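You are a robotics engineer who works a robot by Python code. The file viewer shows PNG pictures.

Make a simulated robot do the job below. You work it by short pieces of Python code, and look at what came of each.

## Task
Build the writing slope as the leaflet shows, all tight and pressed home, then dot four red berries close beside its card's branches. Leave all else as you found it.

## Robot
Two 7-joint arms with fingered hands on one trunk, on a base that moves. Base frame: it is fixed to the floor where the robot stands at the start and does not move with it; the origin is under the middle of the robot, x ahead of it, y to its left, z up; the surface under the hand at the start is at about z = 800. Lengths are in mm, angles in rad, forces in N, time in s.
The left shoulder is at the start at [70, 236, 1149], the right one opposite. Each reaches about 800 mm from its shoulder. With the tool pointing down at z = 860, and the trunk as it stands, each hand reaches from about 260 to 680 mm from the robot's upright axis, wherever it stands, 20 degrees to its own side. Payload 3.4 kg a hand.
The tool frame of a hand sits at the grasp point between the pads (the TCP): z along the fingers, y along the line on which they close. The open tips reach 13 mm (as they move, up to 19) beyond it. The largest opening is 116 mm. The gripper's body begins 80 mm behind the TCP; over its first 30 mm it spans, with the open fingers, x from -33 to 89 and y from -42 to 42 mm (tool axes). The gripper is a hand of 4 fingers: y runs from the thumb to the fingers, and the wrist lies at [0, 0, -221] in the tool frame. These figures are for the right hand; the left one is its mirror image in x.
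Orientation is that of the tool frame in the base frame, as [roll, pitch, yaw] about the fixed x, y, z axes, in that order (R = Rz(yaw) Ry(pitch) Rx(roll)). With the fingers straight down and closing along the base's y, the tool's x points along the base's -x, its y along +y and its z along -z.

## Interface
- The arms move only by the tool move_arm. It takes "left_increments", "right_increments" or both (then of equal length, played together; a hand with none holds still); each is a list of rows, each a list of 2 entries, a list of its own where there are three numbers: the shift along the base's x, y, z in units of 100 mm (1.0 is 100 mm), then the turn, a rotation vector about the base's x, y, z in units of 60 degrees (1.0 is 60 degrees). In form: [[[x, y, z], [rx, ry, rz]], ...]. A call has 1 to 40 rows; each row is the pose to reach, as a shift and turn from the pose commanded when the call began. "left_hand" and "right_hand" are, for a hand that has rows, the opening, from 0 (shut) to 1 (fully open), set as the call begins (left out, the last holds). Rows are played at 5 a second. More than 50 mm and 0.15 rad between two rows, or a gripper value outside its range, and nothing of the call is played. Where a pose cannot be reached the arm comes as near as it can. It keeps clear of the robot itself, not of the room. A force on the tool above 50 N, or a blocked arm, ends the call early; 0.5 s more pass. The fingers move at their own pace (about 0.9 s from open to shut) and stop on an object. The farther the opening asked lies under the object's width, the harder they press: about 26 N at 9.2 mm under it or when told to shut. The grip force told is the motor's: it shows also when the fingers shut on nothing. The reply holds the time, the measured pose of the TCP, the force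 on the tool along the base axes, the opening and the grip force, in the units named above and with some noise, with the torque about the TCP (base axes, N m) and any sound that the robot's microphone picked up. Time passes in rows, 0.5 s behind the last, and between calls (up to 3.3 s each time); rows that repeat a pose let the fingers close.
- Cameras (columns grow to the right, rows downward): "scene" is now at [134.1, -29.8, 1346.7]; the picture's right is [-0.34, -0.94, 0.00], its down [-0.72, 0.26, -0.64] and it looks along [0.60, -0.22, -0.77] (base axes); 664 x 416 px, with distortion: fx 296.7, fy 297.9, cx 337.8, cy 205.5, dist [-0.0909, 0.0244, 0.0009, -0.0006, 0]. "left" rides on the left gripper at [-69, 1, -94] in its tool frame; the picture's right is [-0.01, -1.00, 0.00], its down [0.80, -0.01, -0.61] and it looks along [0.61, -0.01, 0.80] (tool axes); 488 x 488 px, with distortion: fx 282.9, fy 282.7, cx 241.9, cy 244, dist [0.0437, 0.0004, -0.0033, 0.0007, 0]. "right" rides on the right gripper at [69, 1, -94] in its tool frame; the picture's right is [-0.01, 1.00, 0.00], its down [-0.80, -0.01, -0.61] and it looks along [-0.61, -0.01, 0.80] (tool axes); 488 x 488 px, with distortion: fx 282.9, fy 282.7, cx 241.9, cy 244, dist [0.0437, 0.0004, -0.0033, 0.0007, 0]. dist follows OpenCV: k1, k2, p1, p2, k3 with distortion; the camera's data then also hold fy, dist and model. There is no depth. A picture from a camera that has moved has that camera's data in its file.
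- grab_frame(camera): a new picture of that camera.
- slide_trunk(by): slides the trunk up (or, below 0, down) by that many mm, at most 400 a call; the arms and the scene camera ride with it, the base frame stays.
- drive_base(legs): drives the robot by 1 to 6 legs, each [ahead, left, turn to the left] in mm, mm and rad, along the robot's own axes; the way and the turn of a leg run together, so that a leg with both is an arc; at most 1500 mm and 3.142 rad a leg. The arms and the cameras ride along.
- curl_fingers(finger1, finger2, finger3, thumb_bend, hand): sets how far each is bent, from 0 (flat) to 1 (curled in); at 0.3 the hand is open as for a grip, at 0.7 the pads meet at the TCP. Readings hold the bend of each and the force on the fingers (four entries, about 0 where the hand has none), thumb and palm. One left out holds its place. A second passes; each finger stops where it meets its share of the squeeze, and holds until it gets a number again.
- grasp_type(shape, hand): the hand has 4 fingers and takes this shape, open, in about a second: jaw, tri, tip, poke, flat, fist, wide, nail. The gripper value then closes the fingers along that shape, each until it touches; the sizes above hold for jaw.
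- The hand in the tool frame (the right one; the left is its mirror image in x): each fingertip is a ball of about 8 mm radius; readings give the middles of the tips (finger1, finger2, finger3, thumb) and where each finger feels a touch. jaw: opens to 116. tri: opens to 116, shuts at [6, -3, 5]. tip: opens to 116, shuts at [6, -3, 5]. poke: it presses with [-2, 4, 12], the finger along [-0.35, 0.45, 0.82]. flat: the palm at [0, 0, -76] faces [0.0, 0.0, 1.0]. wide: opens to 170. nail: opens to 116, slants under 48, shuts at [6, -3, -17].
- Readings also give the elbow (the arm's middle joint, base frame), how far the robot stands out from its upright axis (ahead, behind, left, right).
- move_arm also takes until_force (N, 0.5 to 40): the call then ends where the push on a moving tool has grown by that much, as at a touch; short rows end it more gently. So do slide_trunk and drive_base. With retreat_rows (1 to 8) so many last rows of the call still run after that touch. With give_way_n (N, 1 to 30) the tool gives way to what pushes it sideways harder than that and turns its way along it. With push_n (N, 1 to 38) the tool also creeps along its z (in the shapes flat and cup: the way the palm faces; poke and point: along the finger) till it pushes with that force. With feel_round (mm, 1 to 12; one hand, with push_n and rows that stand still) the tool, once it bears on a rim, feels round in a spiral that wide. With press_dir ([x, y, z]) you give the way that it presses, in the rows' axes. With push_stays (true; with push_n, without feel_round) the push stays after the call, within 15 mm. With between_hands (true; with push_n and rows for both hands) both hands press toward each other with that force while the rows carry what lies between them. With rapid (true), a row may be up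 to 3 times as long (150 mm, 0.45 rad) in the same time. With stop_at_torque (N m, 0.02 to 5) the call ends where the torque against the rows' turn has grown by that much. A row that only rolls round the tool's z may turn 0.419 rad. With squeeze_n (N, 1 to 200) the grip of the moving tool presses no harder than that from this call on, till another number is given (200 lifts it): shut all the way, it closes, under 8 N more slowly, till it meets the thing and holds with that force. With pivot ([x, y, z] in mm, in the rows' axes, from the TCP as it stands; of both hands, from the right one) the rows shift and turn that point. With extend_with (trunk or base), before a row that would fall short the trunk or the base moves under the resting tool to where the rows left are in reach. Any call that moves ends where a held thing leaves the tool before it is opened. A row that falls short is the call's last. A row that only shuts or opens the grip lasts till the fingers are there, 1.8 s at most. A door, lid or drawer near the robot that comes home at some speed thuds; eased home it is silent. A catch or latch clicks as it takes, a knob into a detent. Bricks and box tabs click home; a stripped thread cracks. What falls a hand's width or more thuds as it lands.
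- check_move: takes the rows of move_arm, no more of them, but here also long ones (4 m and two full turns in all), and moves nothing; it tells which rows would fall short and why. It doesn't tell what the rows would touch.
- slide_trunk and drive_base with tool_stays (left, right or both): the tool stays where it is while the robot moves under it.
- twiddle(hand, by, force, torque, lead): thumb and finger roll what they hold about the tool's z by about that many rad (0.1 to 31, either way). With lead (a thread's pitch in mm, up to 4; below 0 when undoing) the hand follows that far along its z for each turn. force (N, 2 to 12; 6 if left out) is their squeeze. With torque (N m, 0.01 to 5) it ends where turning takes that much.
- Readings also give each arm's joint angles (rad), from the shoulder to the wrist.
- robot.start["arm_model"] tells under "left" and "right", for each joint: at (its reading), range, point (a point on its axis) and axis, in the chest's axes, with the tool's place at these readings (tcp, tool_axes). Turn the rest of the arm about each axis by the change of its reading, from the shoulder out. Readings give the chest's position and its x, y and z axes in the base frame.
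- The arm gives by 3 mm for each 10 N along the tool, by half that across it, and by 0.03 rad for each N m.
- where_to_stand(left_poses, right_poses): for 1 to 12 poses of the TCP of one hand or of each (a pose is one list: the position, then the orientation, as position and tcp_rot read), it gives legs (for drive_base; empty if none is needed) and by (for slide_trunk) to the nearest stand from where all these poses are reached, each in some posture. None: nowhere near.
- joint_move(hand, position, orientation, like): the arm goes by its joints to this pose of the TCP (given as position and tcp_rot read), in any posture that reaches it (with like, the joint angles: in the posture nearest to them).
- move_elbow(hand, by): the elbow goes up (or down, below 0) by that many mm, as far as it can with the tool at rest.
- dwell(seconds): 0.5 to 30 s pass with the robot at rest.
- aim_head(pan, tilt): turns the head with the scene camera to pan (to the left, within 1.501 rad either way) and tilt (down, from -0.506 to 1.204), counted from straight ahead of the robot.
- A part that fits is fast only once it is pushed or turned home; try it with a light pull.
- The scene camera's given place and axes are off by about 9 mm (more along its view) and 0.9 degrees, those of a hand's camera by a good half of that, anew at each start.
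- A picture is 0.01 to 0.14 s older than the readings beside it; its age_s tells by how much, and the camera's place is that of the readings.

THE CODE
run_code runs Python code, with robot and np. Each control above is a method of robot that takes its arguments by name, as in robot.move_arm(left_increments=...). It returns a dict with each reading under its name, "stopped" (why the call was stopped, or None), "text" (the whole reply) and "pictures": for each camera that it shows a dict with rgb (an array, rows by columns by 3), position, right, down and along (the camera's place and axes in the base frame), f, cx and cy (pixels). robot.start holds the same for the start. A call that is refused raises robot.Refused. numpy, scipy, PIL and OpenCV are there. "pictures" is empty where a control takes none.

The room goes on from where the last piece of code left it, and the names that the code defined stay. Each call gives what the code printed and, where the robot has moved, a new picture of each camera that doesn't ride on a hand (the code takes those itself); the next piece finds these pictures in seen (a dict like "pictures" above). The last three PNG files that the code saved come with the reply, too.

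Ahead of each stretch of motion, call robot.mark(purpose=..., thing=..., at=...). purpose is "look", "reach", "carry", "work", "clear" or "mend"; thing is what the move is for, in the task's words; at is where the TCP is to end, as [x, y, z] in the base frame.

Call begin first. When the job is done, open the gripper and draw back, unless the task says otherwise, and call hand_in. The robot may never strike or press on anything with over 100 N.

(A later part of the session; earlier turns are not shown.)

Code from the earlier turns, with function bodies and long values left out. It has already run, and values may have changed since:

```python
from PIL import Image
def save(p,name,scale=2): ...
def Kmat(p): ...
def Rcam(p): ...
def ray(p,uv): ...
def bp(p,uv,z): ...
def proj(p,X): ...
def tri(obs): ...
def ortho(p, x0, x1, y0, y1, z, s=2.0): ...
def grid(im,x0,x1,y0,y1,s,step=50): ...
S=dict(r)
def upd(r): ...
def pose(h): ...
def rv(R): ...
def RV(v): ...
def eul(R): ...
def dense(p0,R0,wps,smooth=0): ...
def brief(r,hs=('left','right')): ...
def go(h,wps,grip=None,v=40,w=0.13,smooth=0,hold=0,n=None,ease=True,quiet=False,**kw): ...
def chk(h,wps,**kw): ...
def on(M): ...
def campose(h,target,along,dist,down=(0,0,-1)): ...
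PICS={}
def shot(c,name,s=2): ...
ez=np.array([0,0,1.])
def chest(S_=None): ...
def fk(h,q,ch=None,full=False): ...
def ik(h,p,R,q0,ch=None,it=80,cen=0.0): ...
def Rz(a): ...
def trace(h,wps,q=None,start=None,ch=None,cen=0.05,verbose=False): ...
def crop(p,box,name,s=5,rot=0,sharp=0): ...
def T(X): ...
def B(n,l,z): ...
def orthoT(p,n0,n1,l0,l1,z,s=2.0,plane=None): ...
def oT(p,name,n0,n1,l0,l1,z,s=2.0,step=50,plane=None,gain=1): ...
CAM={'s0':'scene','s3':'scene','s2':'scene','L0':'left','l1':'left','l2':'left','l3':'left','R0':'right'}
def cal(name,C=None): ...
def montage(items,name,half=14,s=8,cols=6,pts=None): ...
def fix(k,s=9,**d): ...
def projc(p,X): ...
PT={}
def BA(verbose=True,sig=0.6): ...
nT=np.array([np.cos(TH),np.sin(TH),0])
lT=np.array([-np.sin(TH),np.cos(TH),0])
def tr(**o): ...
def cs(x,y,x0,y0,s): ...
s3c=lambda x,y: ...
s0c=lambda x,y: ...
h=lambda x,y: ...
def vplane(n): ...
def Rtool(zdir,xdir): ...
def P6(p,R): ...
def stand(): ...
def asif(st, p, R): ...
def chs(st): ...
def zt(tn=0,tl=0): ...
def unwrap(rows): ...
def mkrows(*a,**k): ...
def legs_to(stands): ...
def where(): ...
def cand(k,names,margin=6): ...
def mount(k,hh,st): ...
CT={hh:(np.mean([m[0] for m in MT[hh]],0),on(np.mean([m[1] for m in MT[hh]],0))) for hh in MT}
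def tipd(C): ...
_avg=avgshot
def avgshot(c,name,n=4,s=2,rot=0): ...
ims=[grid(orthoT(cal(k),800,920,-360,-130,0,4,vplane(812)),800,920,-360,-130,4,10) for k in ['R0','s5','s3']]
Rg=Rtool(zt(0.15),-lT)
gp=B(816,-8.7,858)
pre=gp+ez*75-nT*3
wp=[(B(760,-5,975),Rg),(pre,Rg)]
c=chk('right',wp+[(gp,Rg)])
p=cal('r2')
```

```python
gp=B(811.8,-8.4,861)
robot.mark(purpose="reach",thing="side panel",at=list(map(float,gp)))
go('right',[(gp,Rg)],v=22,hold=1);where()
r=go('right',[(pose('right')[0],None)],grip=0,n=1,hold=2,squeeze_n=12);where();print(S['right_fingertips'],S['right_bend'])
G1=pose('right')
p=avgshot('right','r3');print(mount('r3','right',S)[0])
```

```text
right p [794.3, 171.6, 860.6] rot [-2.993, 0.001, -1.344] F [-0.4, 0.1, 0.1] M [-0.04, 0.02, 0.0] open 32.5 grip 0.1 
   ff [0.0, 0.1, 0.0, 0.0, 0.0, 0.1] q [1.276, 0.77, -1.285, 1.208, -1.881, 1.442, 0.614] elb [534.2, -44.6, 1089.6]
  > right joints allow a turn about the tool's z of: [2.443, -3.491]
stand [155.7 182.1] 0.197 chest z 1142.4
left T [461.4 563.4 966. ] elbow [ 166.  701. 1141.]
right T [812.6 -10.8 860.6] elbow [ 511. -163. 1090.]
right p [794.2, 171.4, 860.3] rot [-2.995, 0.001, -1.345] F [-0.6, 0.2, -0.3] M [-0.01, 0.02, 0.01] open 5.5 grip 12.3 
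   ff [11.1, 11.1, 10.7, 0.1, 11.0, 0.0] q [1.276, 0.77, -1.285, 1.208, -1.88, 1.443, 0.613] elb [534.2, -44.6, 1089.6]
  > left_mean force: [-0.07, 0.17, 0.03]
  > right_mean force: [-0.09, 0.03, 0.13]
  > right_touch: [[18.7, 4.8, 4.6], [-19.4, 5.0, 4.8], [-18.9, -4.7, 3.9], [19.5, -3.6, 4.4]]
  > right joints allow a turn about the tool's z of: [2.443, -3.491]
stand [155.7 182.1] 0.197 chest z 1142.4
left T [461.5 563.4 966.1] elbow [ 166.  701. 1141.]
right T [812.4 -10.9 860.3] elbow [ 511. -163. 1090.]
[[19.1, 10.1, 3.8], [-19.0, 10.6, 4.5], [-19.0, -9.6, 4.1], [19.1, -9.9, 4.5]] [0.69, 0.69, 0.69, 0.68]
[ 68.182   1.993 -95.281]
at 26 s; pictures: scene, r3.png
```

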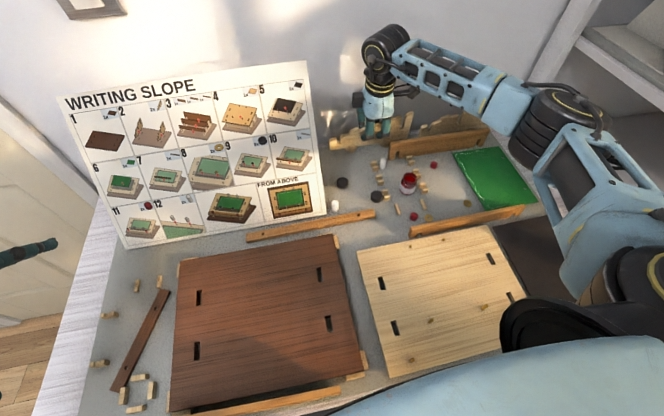

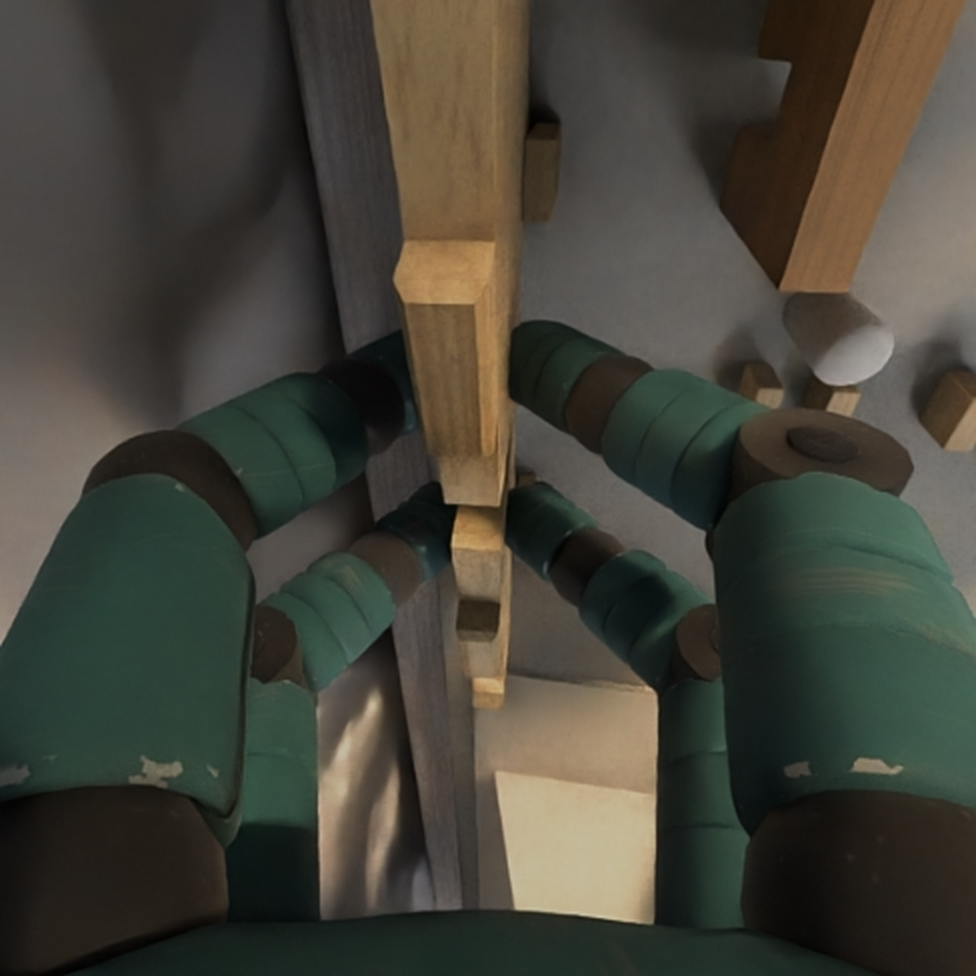

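```python
Ri=Rtool(zt(0,0),nT)
Rm=RV(rv(Ri@Rg.T)*0.55)@Rg
robot.mark(purpose="carry",thing="side panel",at=list(map(float,B(454,173,862))))
p0=pose('right')[0]
wp=[(p0+ez*30,Rg),(p0+ez*85-nT*10,Rg),(B(620,5,955),Rm),(B(456,152,912),Ri)]
c=chk('right',wp,smooth=30)
if 'every row' in c['text']:
    r=go('right',wp,smooth=30,v=35,w=0.12,hold=2,grip=0,squeeze_n=26);where();print(S['right_fingertips'])
    avgshot('right','r4');print(mount('r4','right',S)[0])
    avgshot('left','l6');p=avgshot('scene','s7')
    crop(PICS['l6'],(150,260,330,420),'l6.png',7,rot=180,sharp=1)
```

```text
16 rows: every row is in reach
right fingertips at the last pose, as now bent (base frame): [[430.0, 246.0, 909.0], [393.0, 238.0, 909.0], [389.0, 257.0, 909.0], [426.0, 266.0, 909.0]]
right p [409.9, 251.2, 915.3] rot [-3.14, 0.005, 0.227] F [-0.7, 0.0, -0.5] M [-0.01, 0.02, 0.01] open 5.9 grip 25.5 
   ff [23.4, 23.0, 22.7, 0.1, 23.9, 0.0] q [1.307, 0.693, -1.365, 2.412, -1.681, 1.742, 0.316] elb [539.1, -20.8, 1087.3]
  > left_mean force: [-0.23, -0.16, 0.11]
  > right_mean force: [-0.41, 0.01, -1.05]
  > right_touch: [[19.0, 5.1, 4.2], [-19.3, 4.7, 4.0], [-18.9, -4.0, 4.5], [19.0, -4.1, 2.8]]
  > right joints allow a turn about the tool's z of: [2.618, -3.316]
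stand [155.7 182.1] 0.197 chest z 1141.9
left T [461.3 563.9 965.9] elbow [ 171.  704. 1144.]
right T [455.8 153.  915.3] elbow [ 521. -141. 1087.]
[[19.1, 10.1, 3.8], [-18.7, 9.0, 3.7], [-18.8, -9.0, 3.3], [19.5, -9.3, 4.4]]
[ 68.049   0.487 -93.342]
at 30 s; pictures: scene, r4.png, s7.png, l6.png
```

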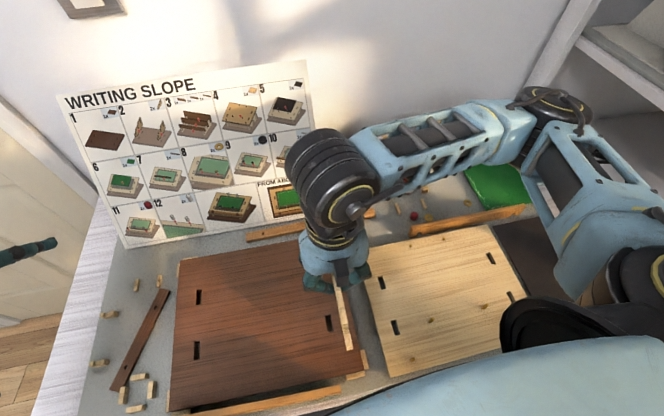

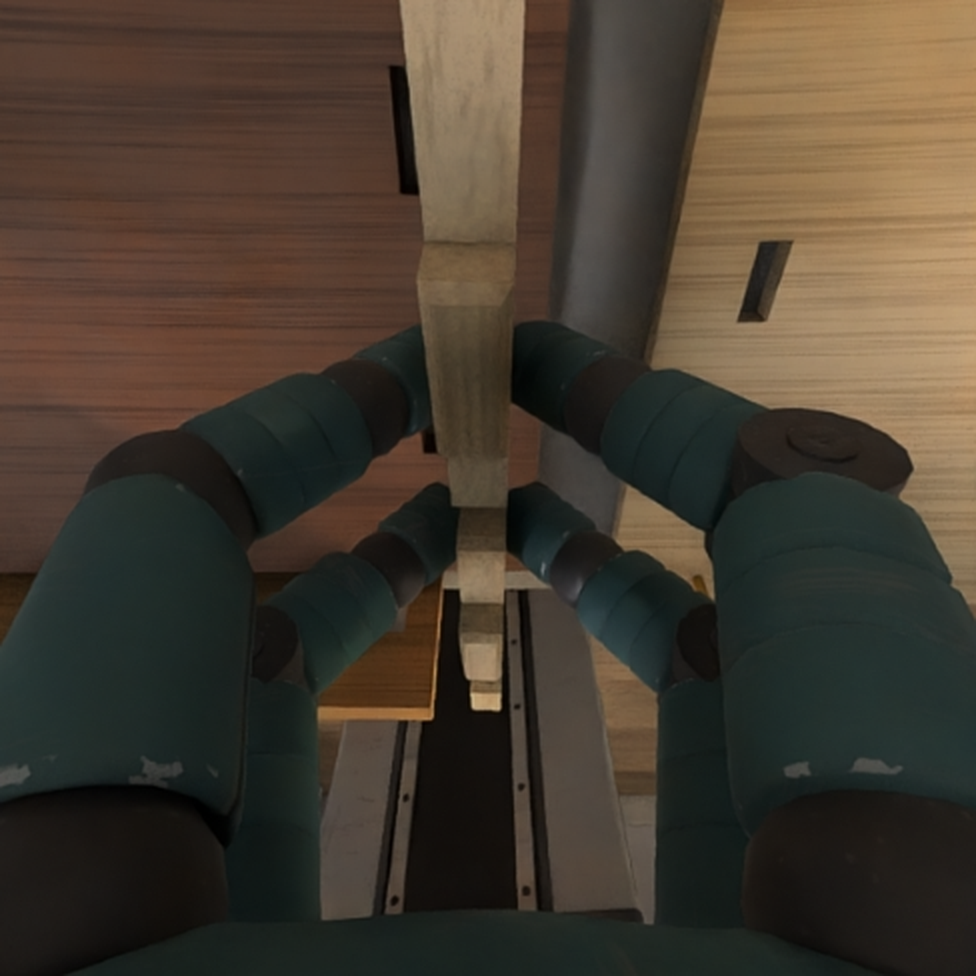

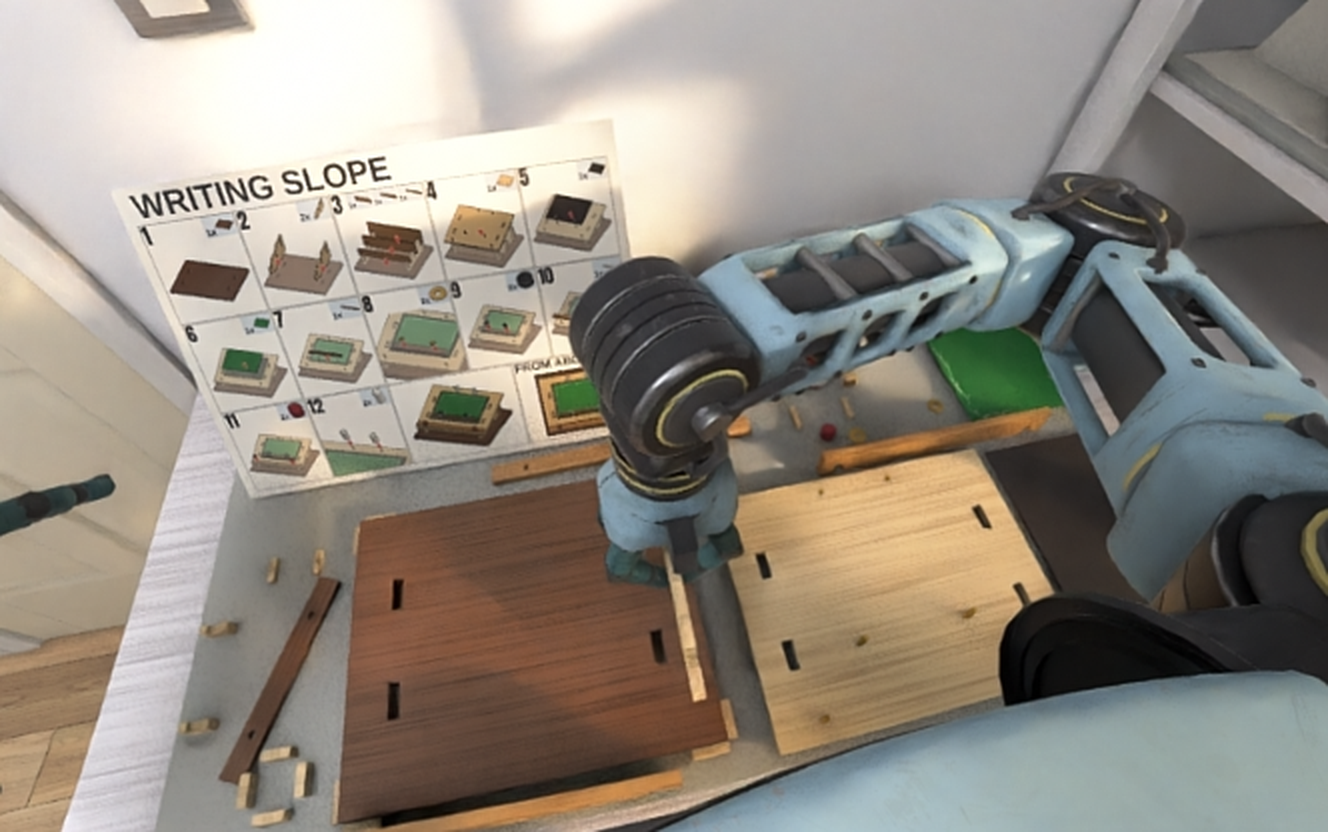

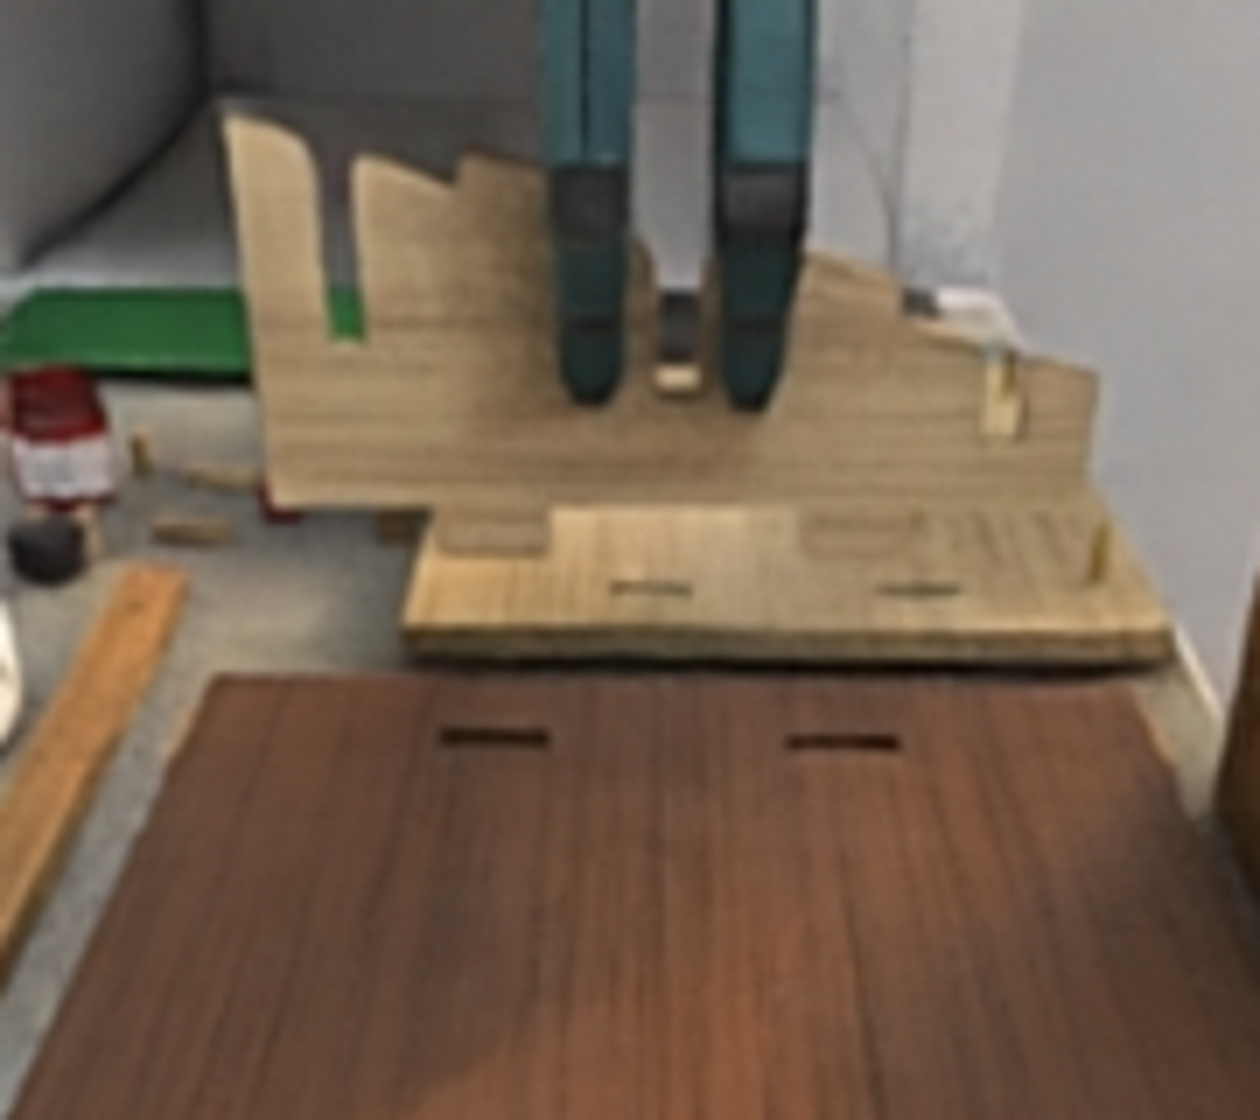

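```python
def splane(l): return (lT*l,ez,nT,lT)   # seen from the left: n grows to the left
im=grid(orthoT(cal('l6'),815,975,340,570,0,5.5,splane(157.5)),815,975,340,570,5.5,10);Image.fromarray(im).save('o1.png')
p=cal('r4');zb=915.3-36.4
def hit(p,uv,o,nrm):
    d=ray(p,uv)[0];return p['position']+d*((o-p['position'])@nrm/(d@nrm))
o=B(453.5,153,zb+56.8);nr=ez*np.cos(.262)-nT*np.sin(.262)
for a,b,up in [((401,10),(525,10),0),((423,240),(516,243),0),((449,460),(508,460),0),((452,505),(507,506),0),((458,560),(505,560),0),((460,600),(503,600),0),((471,710),(500,710),0)]:
    A=T(hit(p,h(*a),o+nr*up,nr));Bb=T(hit(p,h(*b),o+nr*up,nr));print(A.round(1),Bb.round(1),((A[1]+Bb[1])/2).round(2),(A[1]-Bb[1]).round(1))
print('slot',[T(bp(p,h(*uv),823.9)).round(1) for uv in [(388,66),(400,194),(423,453)]],'TS_bl',T(bp(p,h(765,281),824.8)).round(1),T(PT['TS_bl']))
crop(PICS['s7'],(310,260,380,360),'c1.png',10,sharp=0.8)
crop(PICS['r4'],(180,0,300,370),'c2.png',4,sharp=0.8)
print(T(p['position']))
```

```text
[520.5 159.3 953.7] [520.5 150.6 953.7] 154.92 8.7
[504.6 159.4 949.4] [504.2 150.5 949.3] 154.95 8.8
[473.4 158.8 941. ] [473.3 150.5 941. ] 154.64 8.3
[462.8 159.  938.2] [462.4 150.3 938.1] 154.66 8.6
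[446.2 158.8 933.7] [446.1 150.3 933.7] 154.57 8.5
[430.6 159.2 929.5] [430.4 150.4 929.5] 154.77 8.8
[356.9 159.  909.8] [356.7 150.  909.8] 154.48 9.0
slot [array([513.3, 178. , 823.9]), array([484.8, 178. , 823.9]), array([395. , 178.4, 823.9])] TS_bl [459.1  66.2 824.8] [459.003  66.851 824.007]
[ 519.234  153.439 1006.721]
at 30 s; pictures: o1.png, c1.png, c2.png
```

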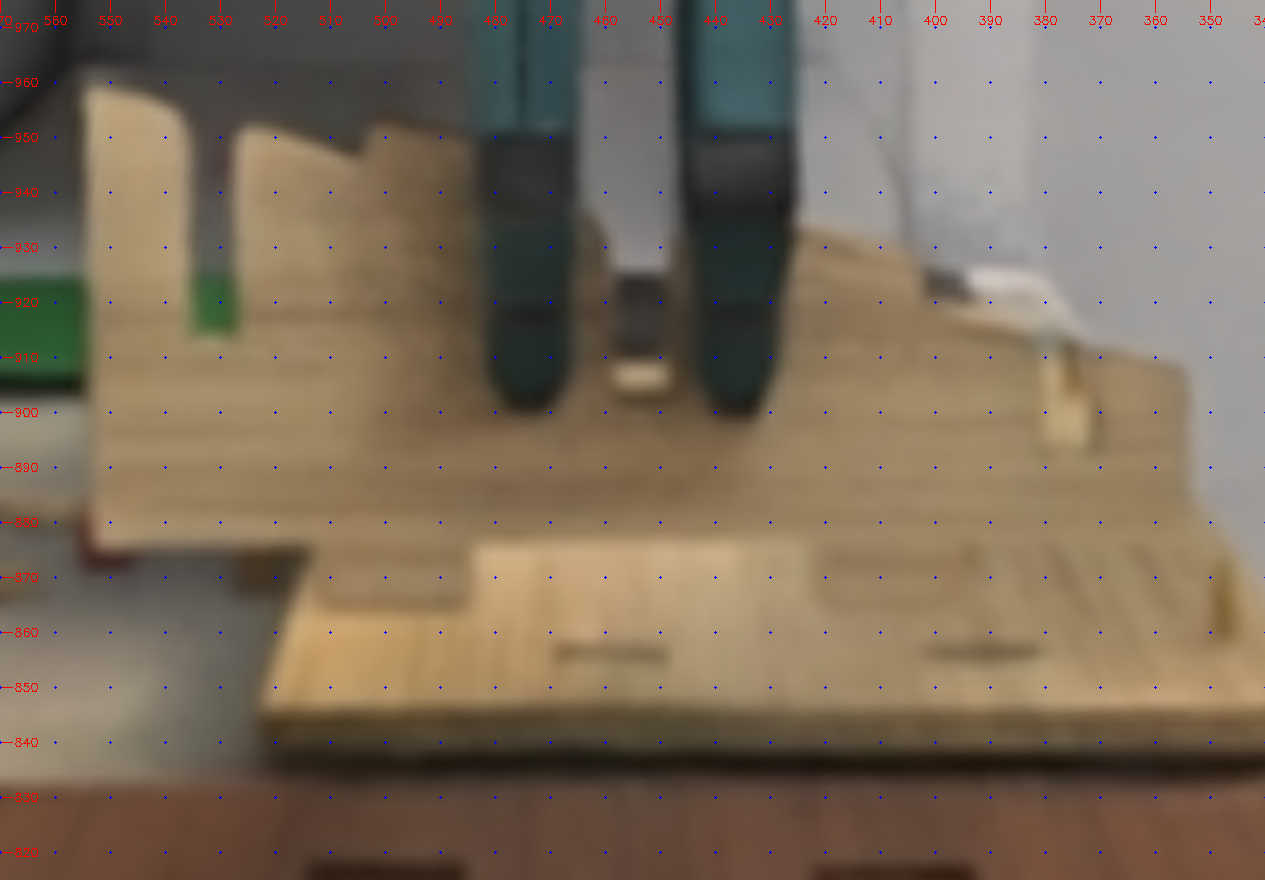

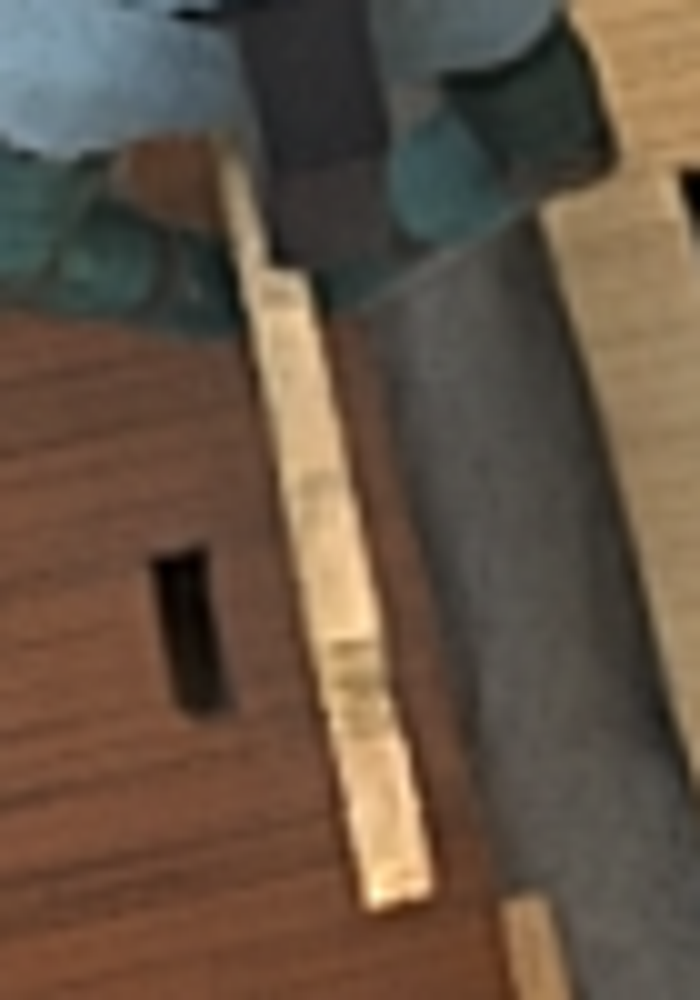

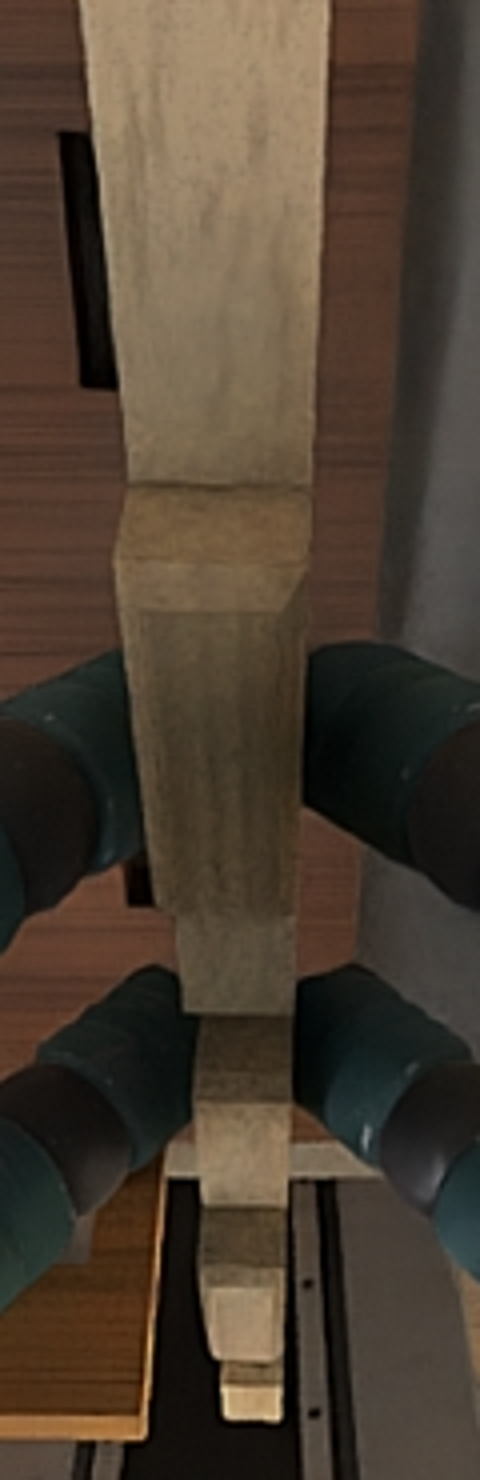

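```python
def tcpc(k):
    hh=CAM[k];p=PICS[k];R=Rcam(p)@CT[hh][1].T;return p['position']-R@CT[hh][0],R
def rel(hh,d,w=(0,0,0),**kw):
    p,R=pose(hh);return go(hh,[(p+B(*d),RV(B(*w))@R)],**kw)
c0=tcpc('r4');print(T(c0[0]))
p,R=pose('right')
go('right',[(p+B(0.6,18.9,-18),RV(B(0.015,-0.006,0))@R),(p+B(0.6,18.9,-36),None)],v=14,hold=1,smooth=10);where()
avgshot('right','r5');print(T(tcpc('r5')[0]),T(rv(tcpc('r5')[1]@c0[1].T)))
avgshot('left','l7')
im=grid(orthoT(cal('l7'),805,940,340,570,0,5.5,splane(178)),805,940,340,570,5.5,10);Image.fromarray(im).save('o1.png')
```

```text
[454.955 153.809 915.089]
right p [405.8, 270.6, 875.9] rot [-3.122, -0.004, 0.227] F [-0.6, 0.2, -1.0] M [-0.01, 0.02, 0.0] open 5.9 grip 26.0 
   ff [23.6, 23.3, 23.3, 0.0, 23.8, 0.1] q [1.244, 0.641, -1.459, 2.356, -1.829, 1.676, 0.312] elb [537.9, -10.4, 1068.5]
  > right_touch: [[19.2, 5.3, 4.0], [-19.1, 5.3, 3.1], [-18.6, -3.9, 4.0], [19.6, -4.4, 3.2]]
  > right joints allow a turn about the tool's z of: [2.793, -3.316]
stand [155.7 182.1] 0.197 chest z 1141.8
left T [461.3 564.1 965.8] elbow [ 171.  704. 1144.]
right T [456.1 172.8 875.9] elbow [ 522. -131. 1068.]
[457.161 173.888 877.229] [ 0.019 -0.006  0.001]
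at 32 s; pictures: scene, r5.png, l7.png, o1.png
```

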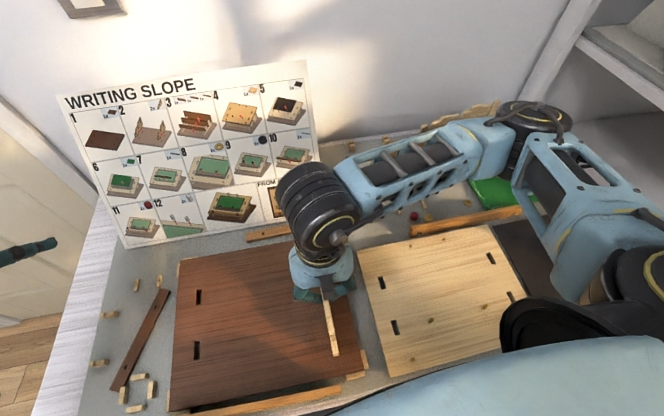

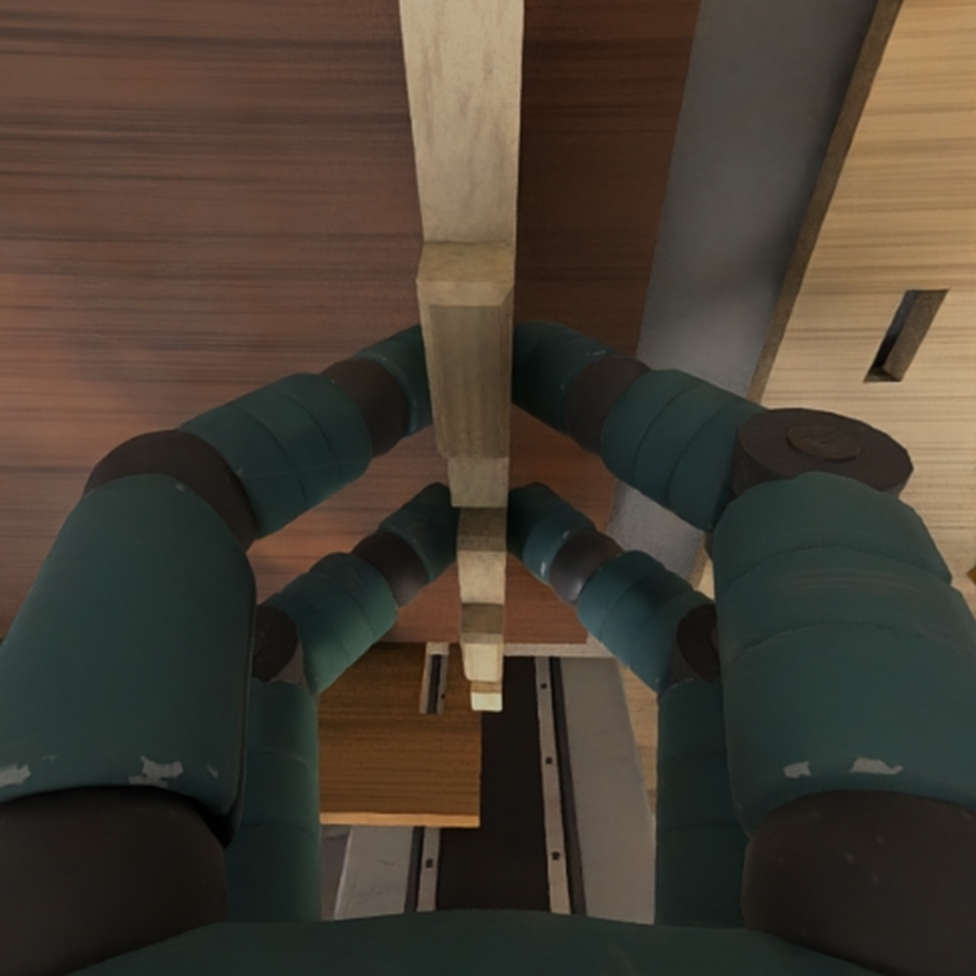

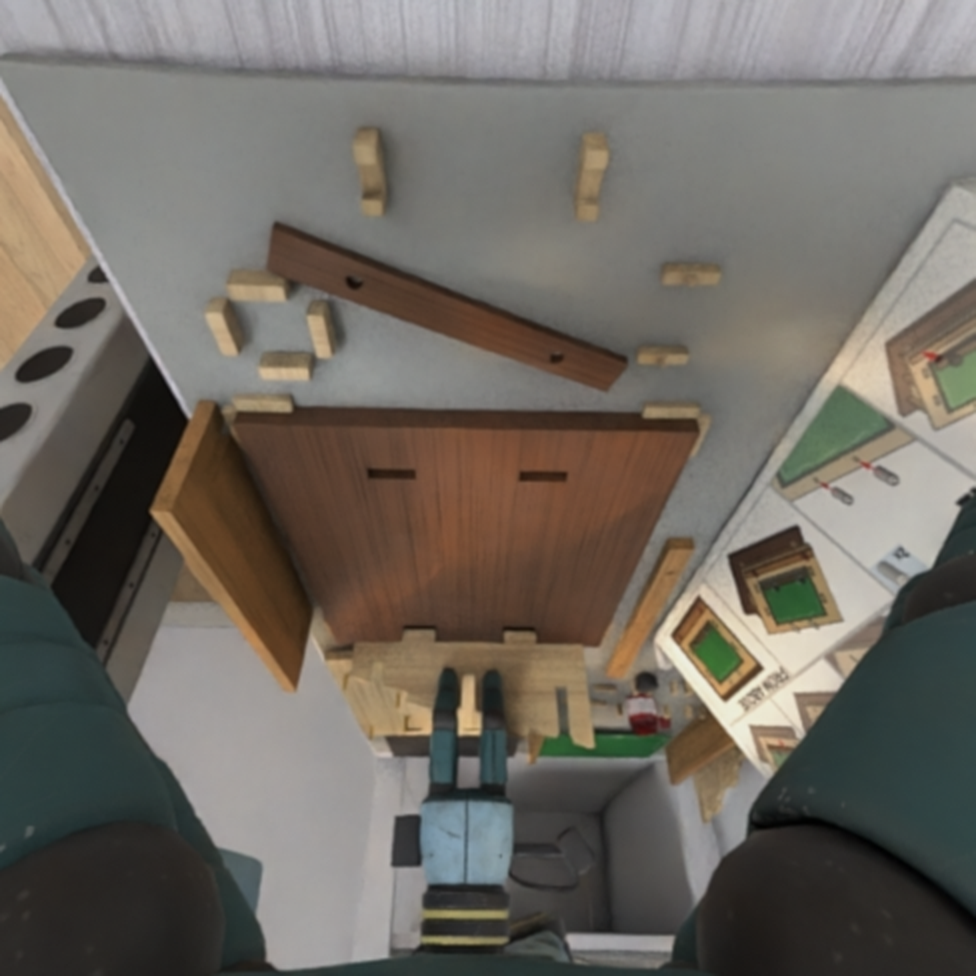

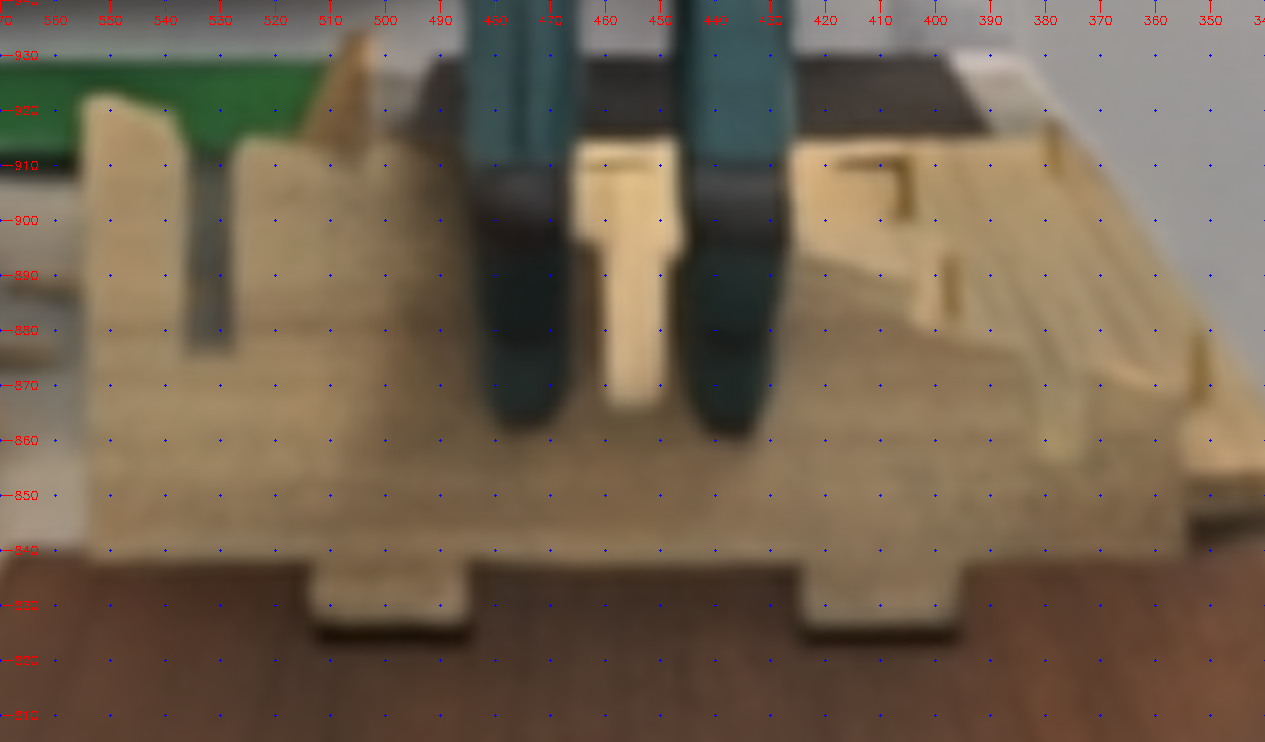

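```python
robot.mark(purpose="work",thing="side panel",at=list(map(float,B(455,172,861))))
def rows_rel(hh,ds,grip=None,**kw):
    rows=[[list(map(float,B(*d[:3])/100)),list(map(float,B(*(d[3:] if len(d)>3 else (0,0,0)))/(np.pi/3)))] for d in ds]
    a={hh+'_increments':rows}
    if grip is not None:a[hh+'_hand']=grip
    r=upd(robot.move_arm(**a,**kw));brief(r,(hh,));print('   T',T(S[hh+'_position']).round(1),'F(T)',T(S[hh+'_wrist_force']).round(1),'M(T)',T(S[hh+'_moment']).round(2));return r
r=rows_rel('right',[(-0.8,-1.2,0),(-0.8,-1.2,-1)]+[(-0.8,-1.2,-z) for z in range(3,23,2)],until_force=12)
avgshot('right','r6');print(T(tcpc('r6')[0]))
avgshot('left','l8')
im=grid(orthoT(cal('l8'),805,940,340,570,0,5.5,splane(178)),805,940,340,570,5.5,10);Image.fromarray(im).save('o1.png')
```

```text
STOPPED: stopped in row 7 (right hand): the force on the tool changed by as much as was asked; the commanded pose now lies on the row's line, as far along as the tool got
right p [405.6, 270.7, 875.6] rot [-3.122, -0.004, 0.227] F [-0.3, -0.2, 1.8] M [0.02, -0.03, 0.03] open 6.2 grip 25.9 
   ff [25.4, 25.3, 25.3, 0.0, 25.2, 0.1] q [1.239, 0.642, -1.464, 2.358, -1.838, 1.672, 0.311] elb [535.6, -13.1, 1067.8]
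  > right_touch: [[19.2, 4.8, 3.8], [-19.4, 4.5, 3.6], [-19.4, -5.6, 4.3], [19.1, -4.4, 2.9]]
  > right joints allow a turn about the tool's z of: [2.793, -3.316]
  > stopped in row 7 (right hand): the force on the tool changed by as much as was asked; the commanded pose now lies on the row's line, as far along as the tool got
   T [455.9 172.9 875.6] F(T) [-0.3 -0.1  1.8] M(T) [ 0.01 -0.03  0.03]
[456.353 171.79  873.46 ]
at 34 s; pictures: scene, r6.png, l8.png, o1.png
```

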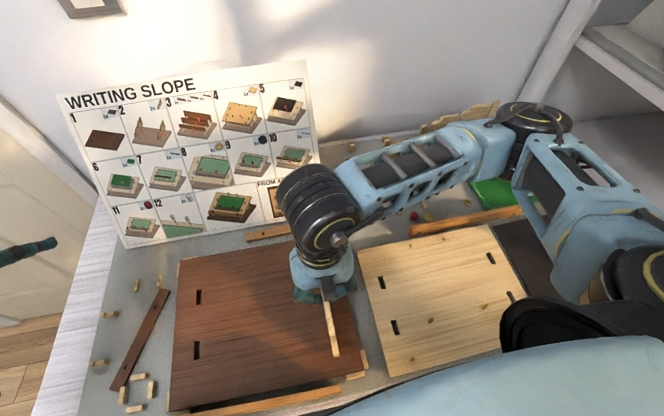

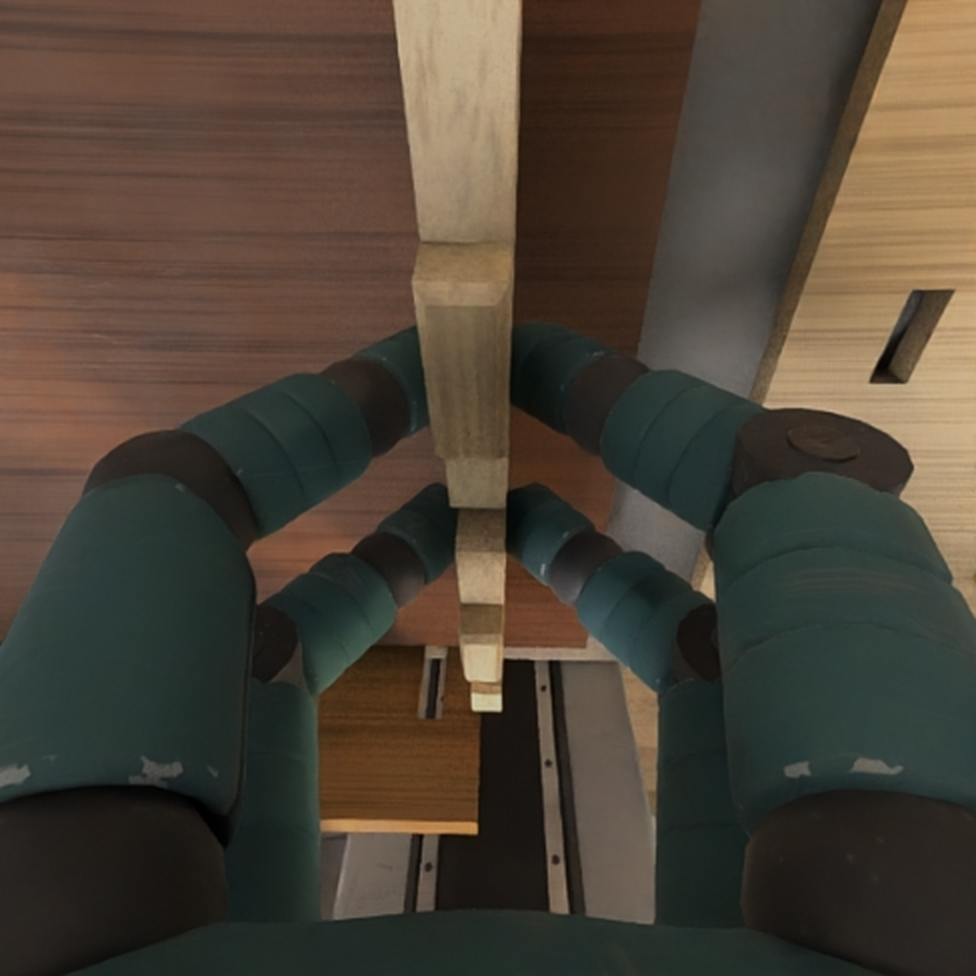

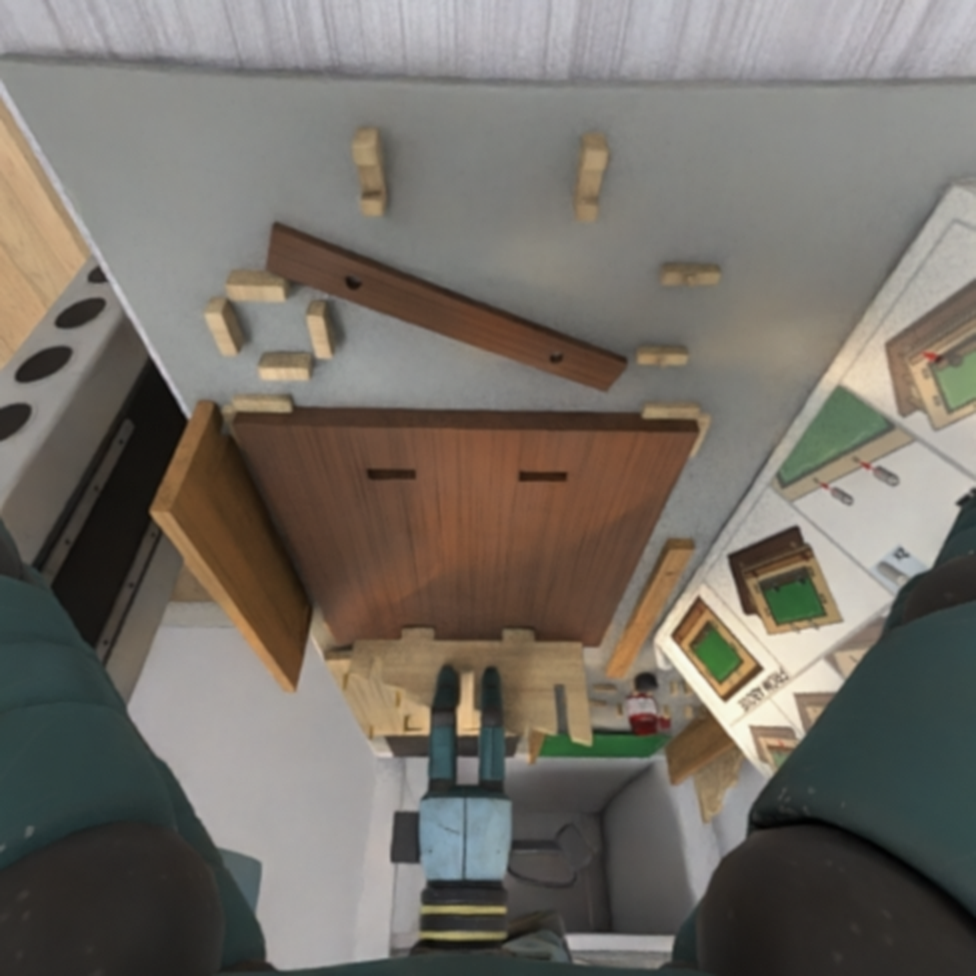

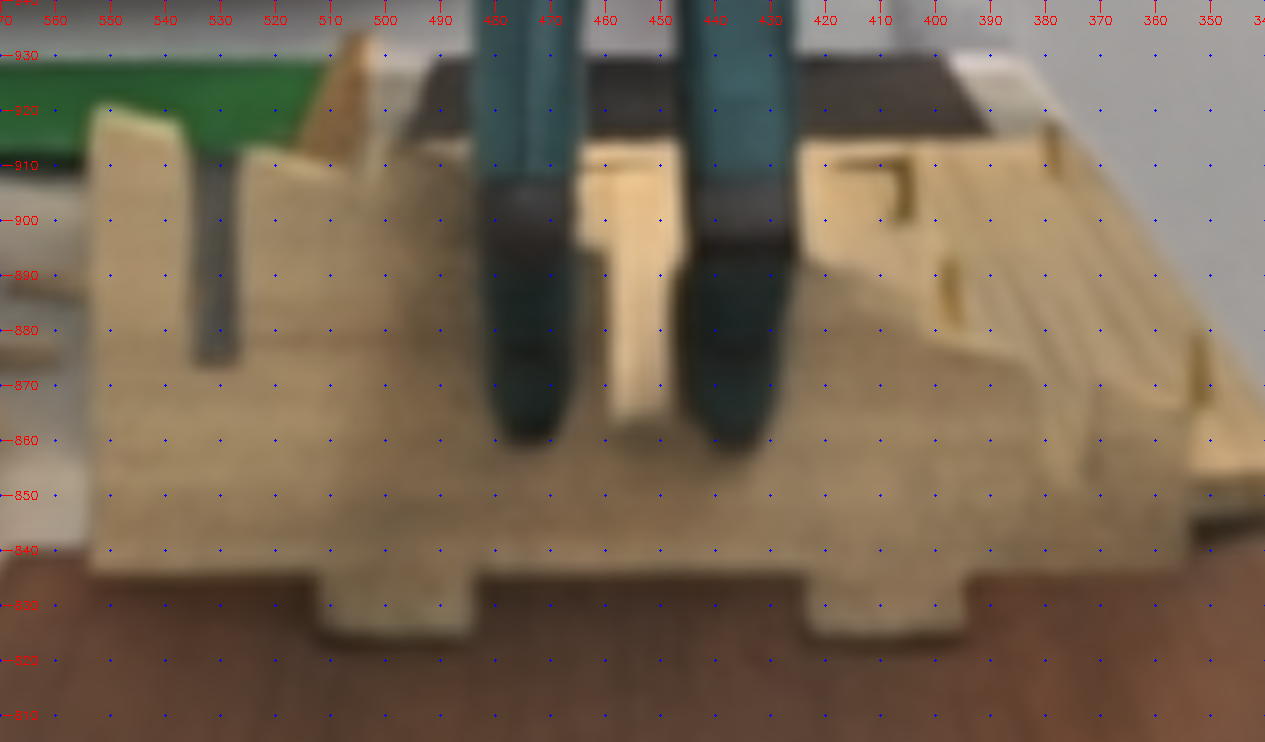

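```python
r=rows_rel('right',[(0,0,0)]*10,push_n=30,feel_round=2);print(r['time'])
avgshot('right','r7');print(T(tcpc('r7')[0]))
avgshot('left','l9')
im=grid(orthoT(cal('l9'),805,940,340,570,0,5.5,splane(178)),805,940,340,570,5.5,10);Image.fromarray(im).save('l9.png')
```

```text
STOPPED: stopped in row 10 (right hand): it sank and bears again, or is held from two sides; the commanded pose is now the measured one
right p [406.5, 270.7, 861.7] rot [-3.118, -0.009, 0.227] F [-2.4, -0.4, 4.6] M [-0.02, 0.1, 0.04] open 7.4 grip 25.9 
   ff [27.0, 27.6, 27.0, 0.0, 26.9, 0.0] q [1.215, 0.646, -1.492, 2.349, -1.888, 1.648, 0.302] elb [534.6, -10.5, 1062.0]
  > left_mean force: [-0.03, 0.09, -0.15]
  > right_mean force: [-0.03, -0.29, 6.33]
  > right_touch: [[19.2, 4.3, 3.9], [-19.0, 5.1, 4.2], [-18.6, -3.8, 2.7], [18.9, -3.7, 1.9]]
  > right joints allow a turn about the tool's z of: [2.793, -3.316]
  > the right tool went since the first touch: [0.4, 1.5, -13.3]
  > stopped in row 10 (right hand): it sank and bears again, or is held from two sides; the commanded pose is now the measured one
   T [456.8 172.7 861.7] F(T) [-2.4  0.1  4.6] M(T) [0.   0.1  0.04]
38.5
[457.743 173.743 862.578]
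at 39 s; pictures: scene, r7.png, l9.png
```

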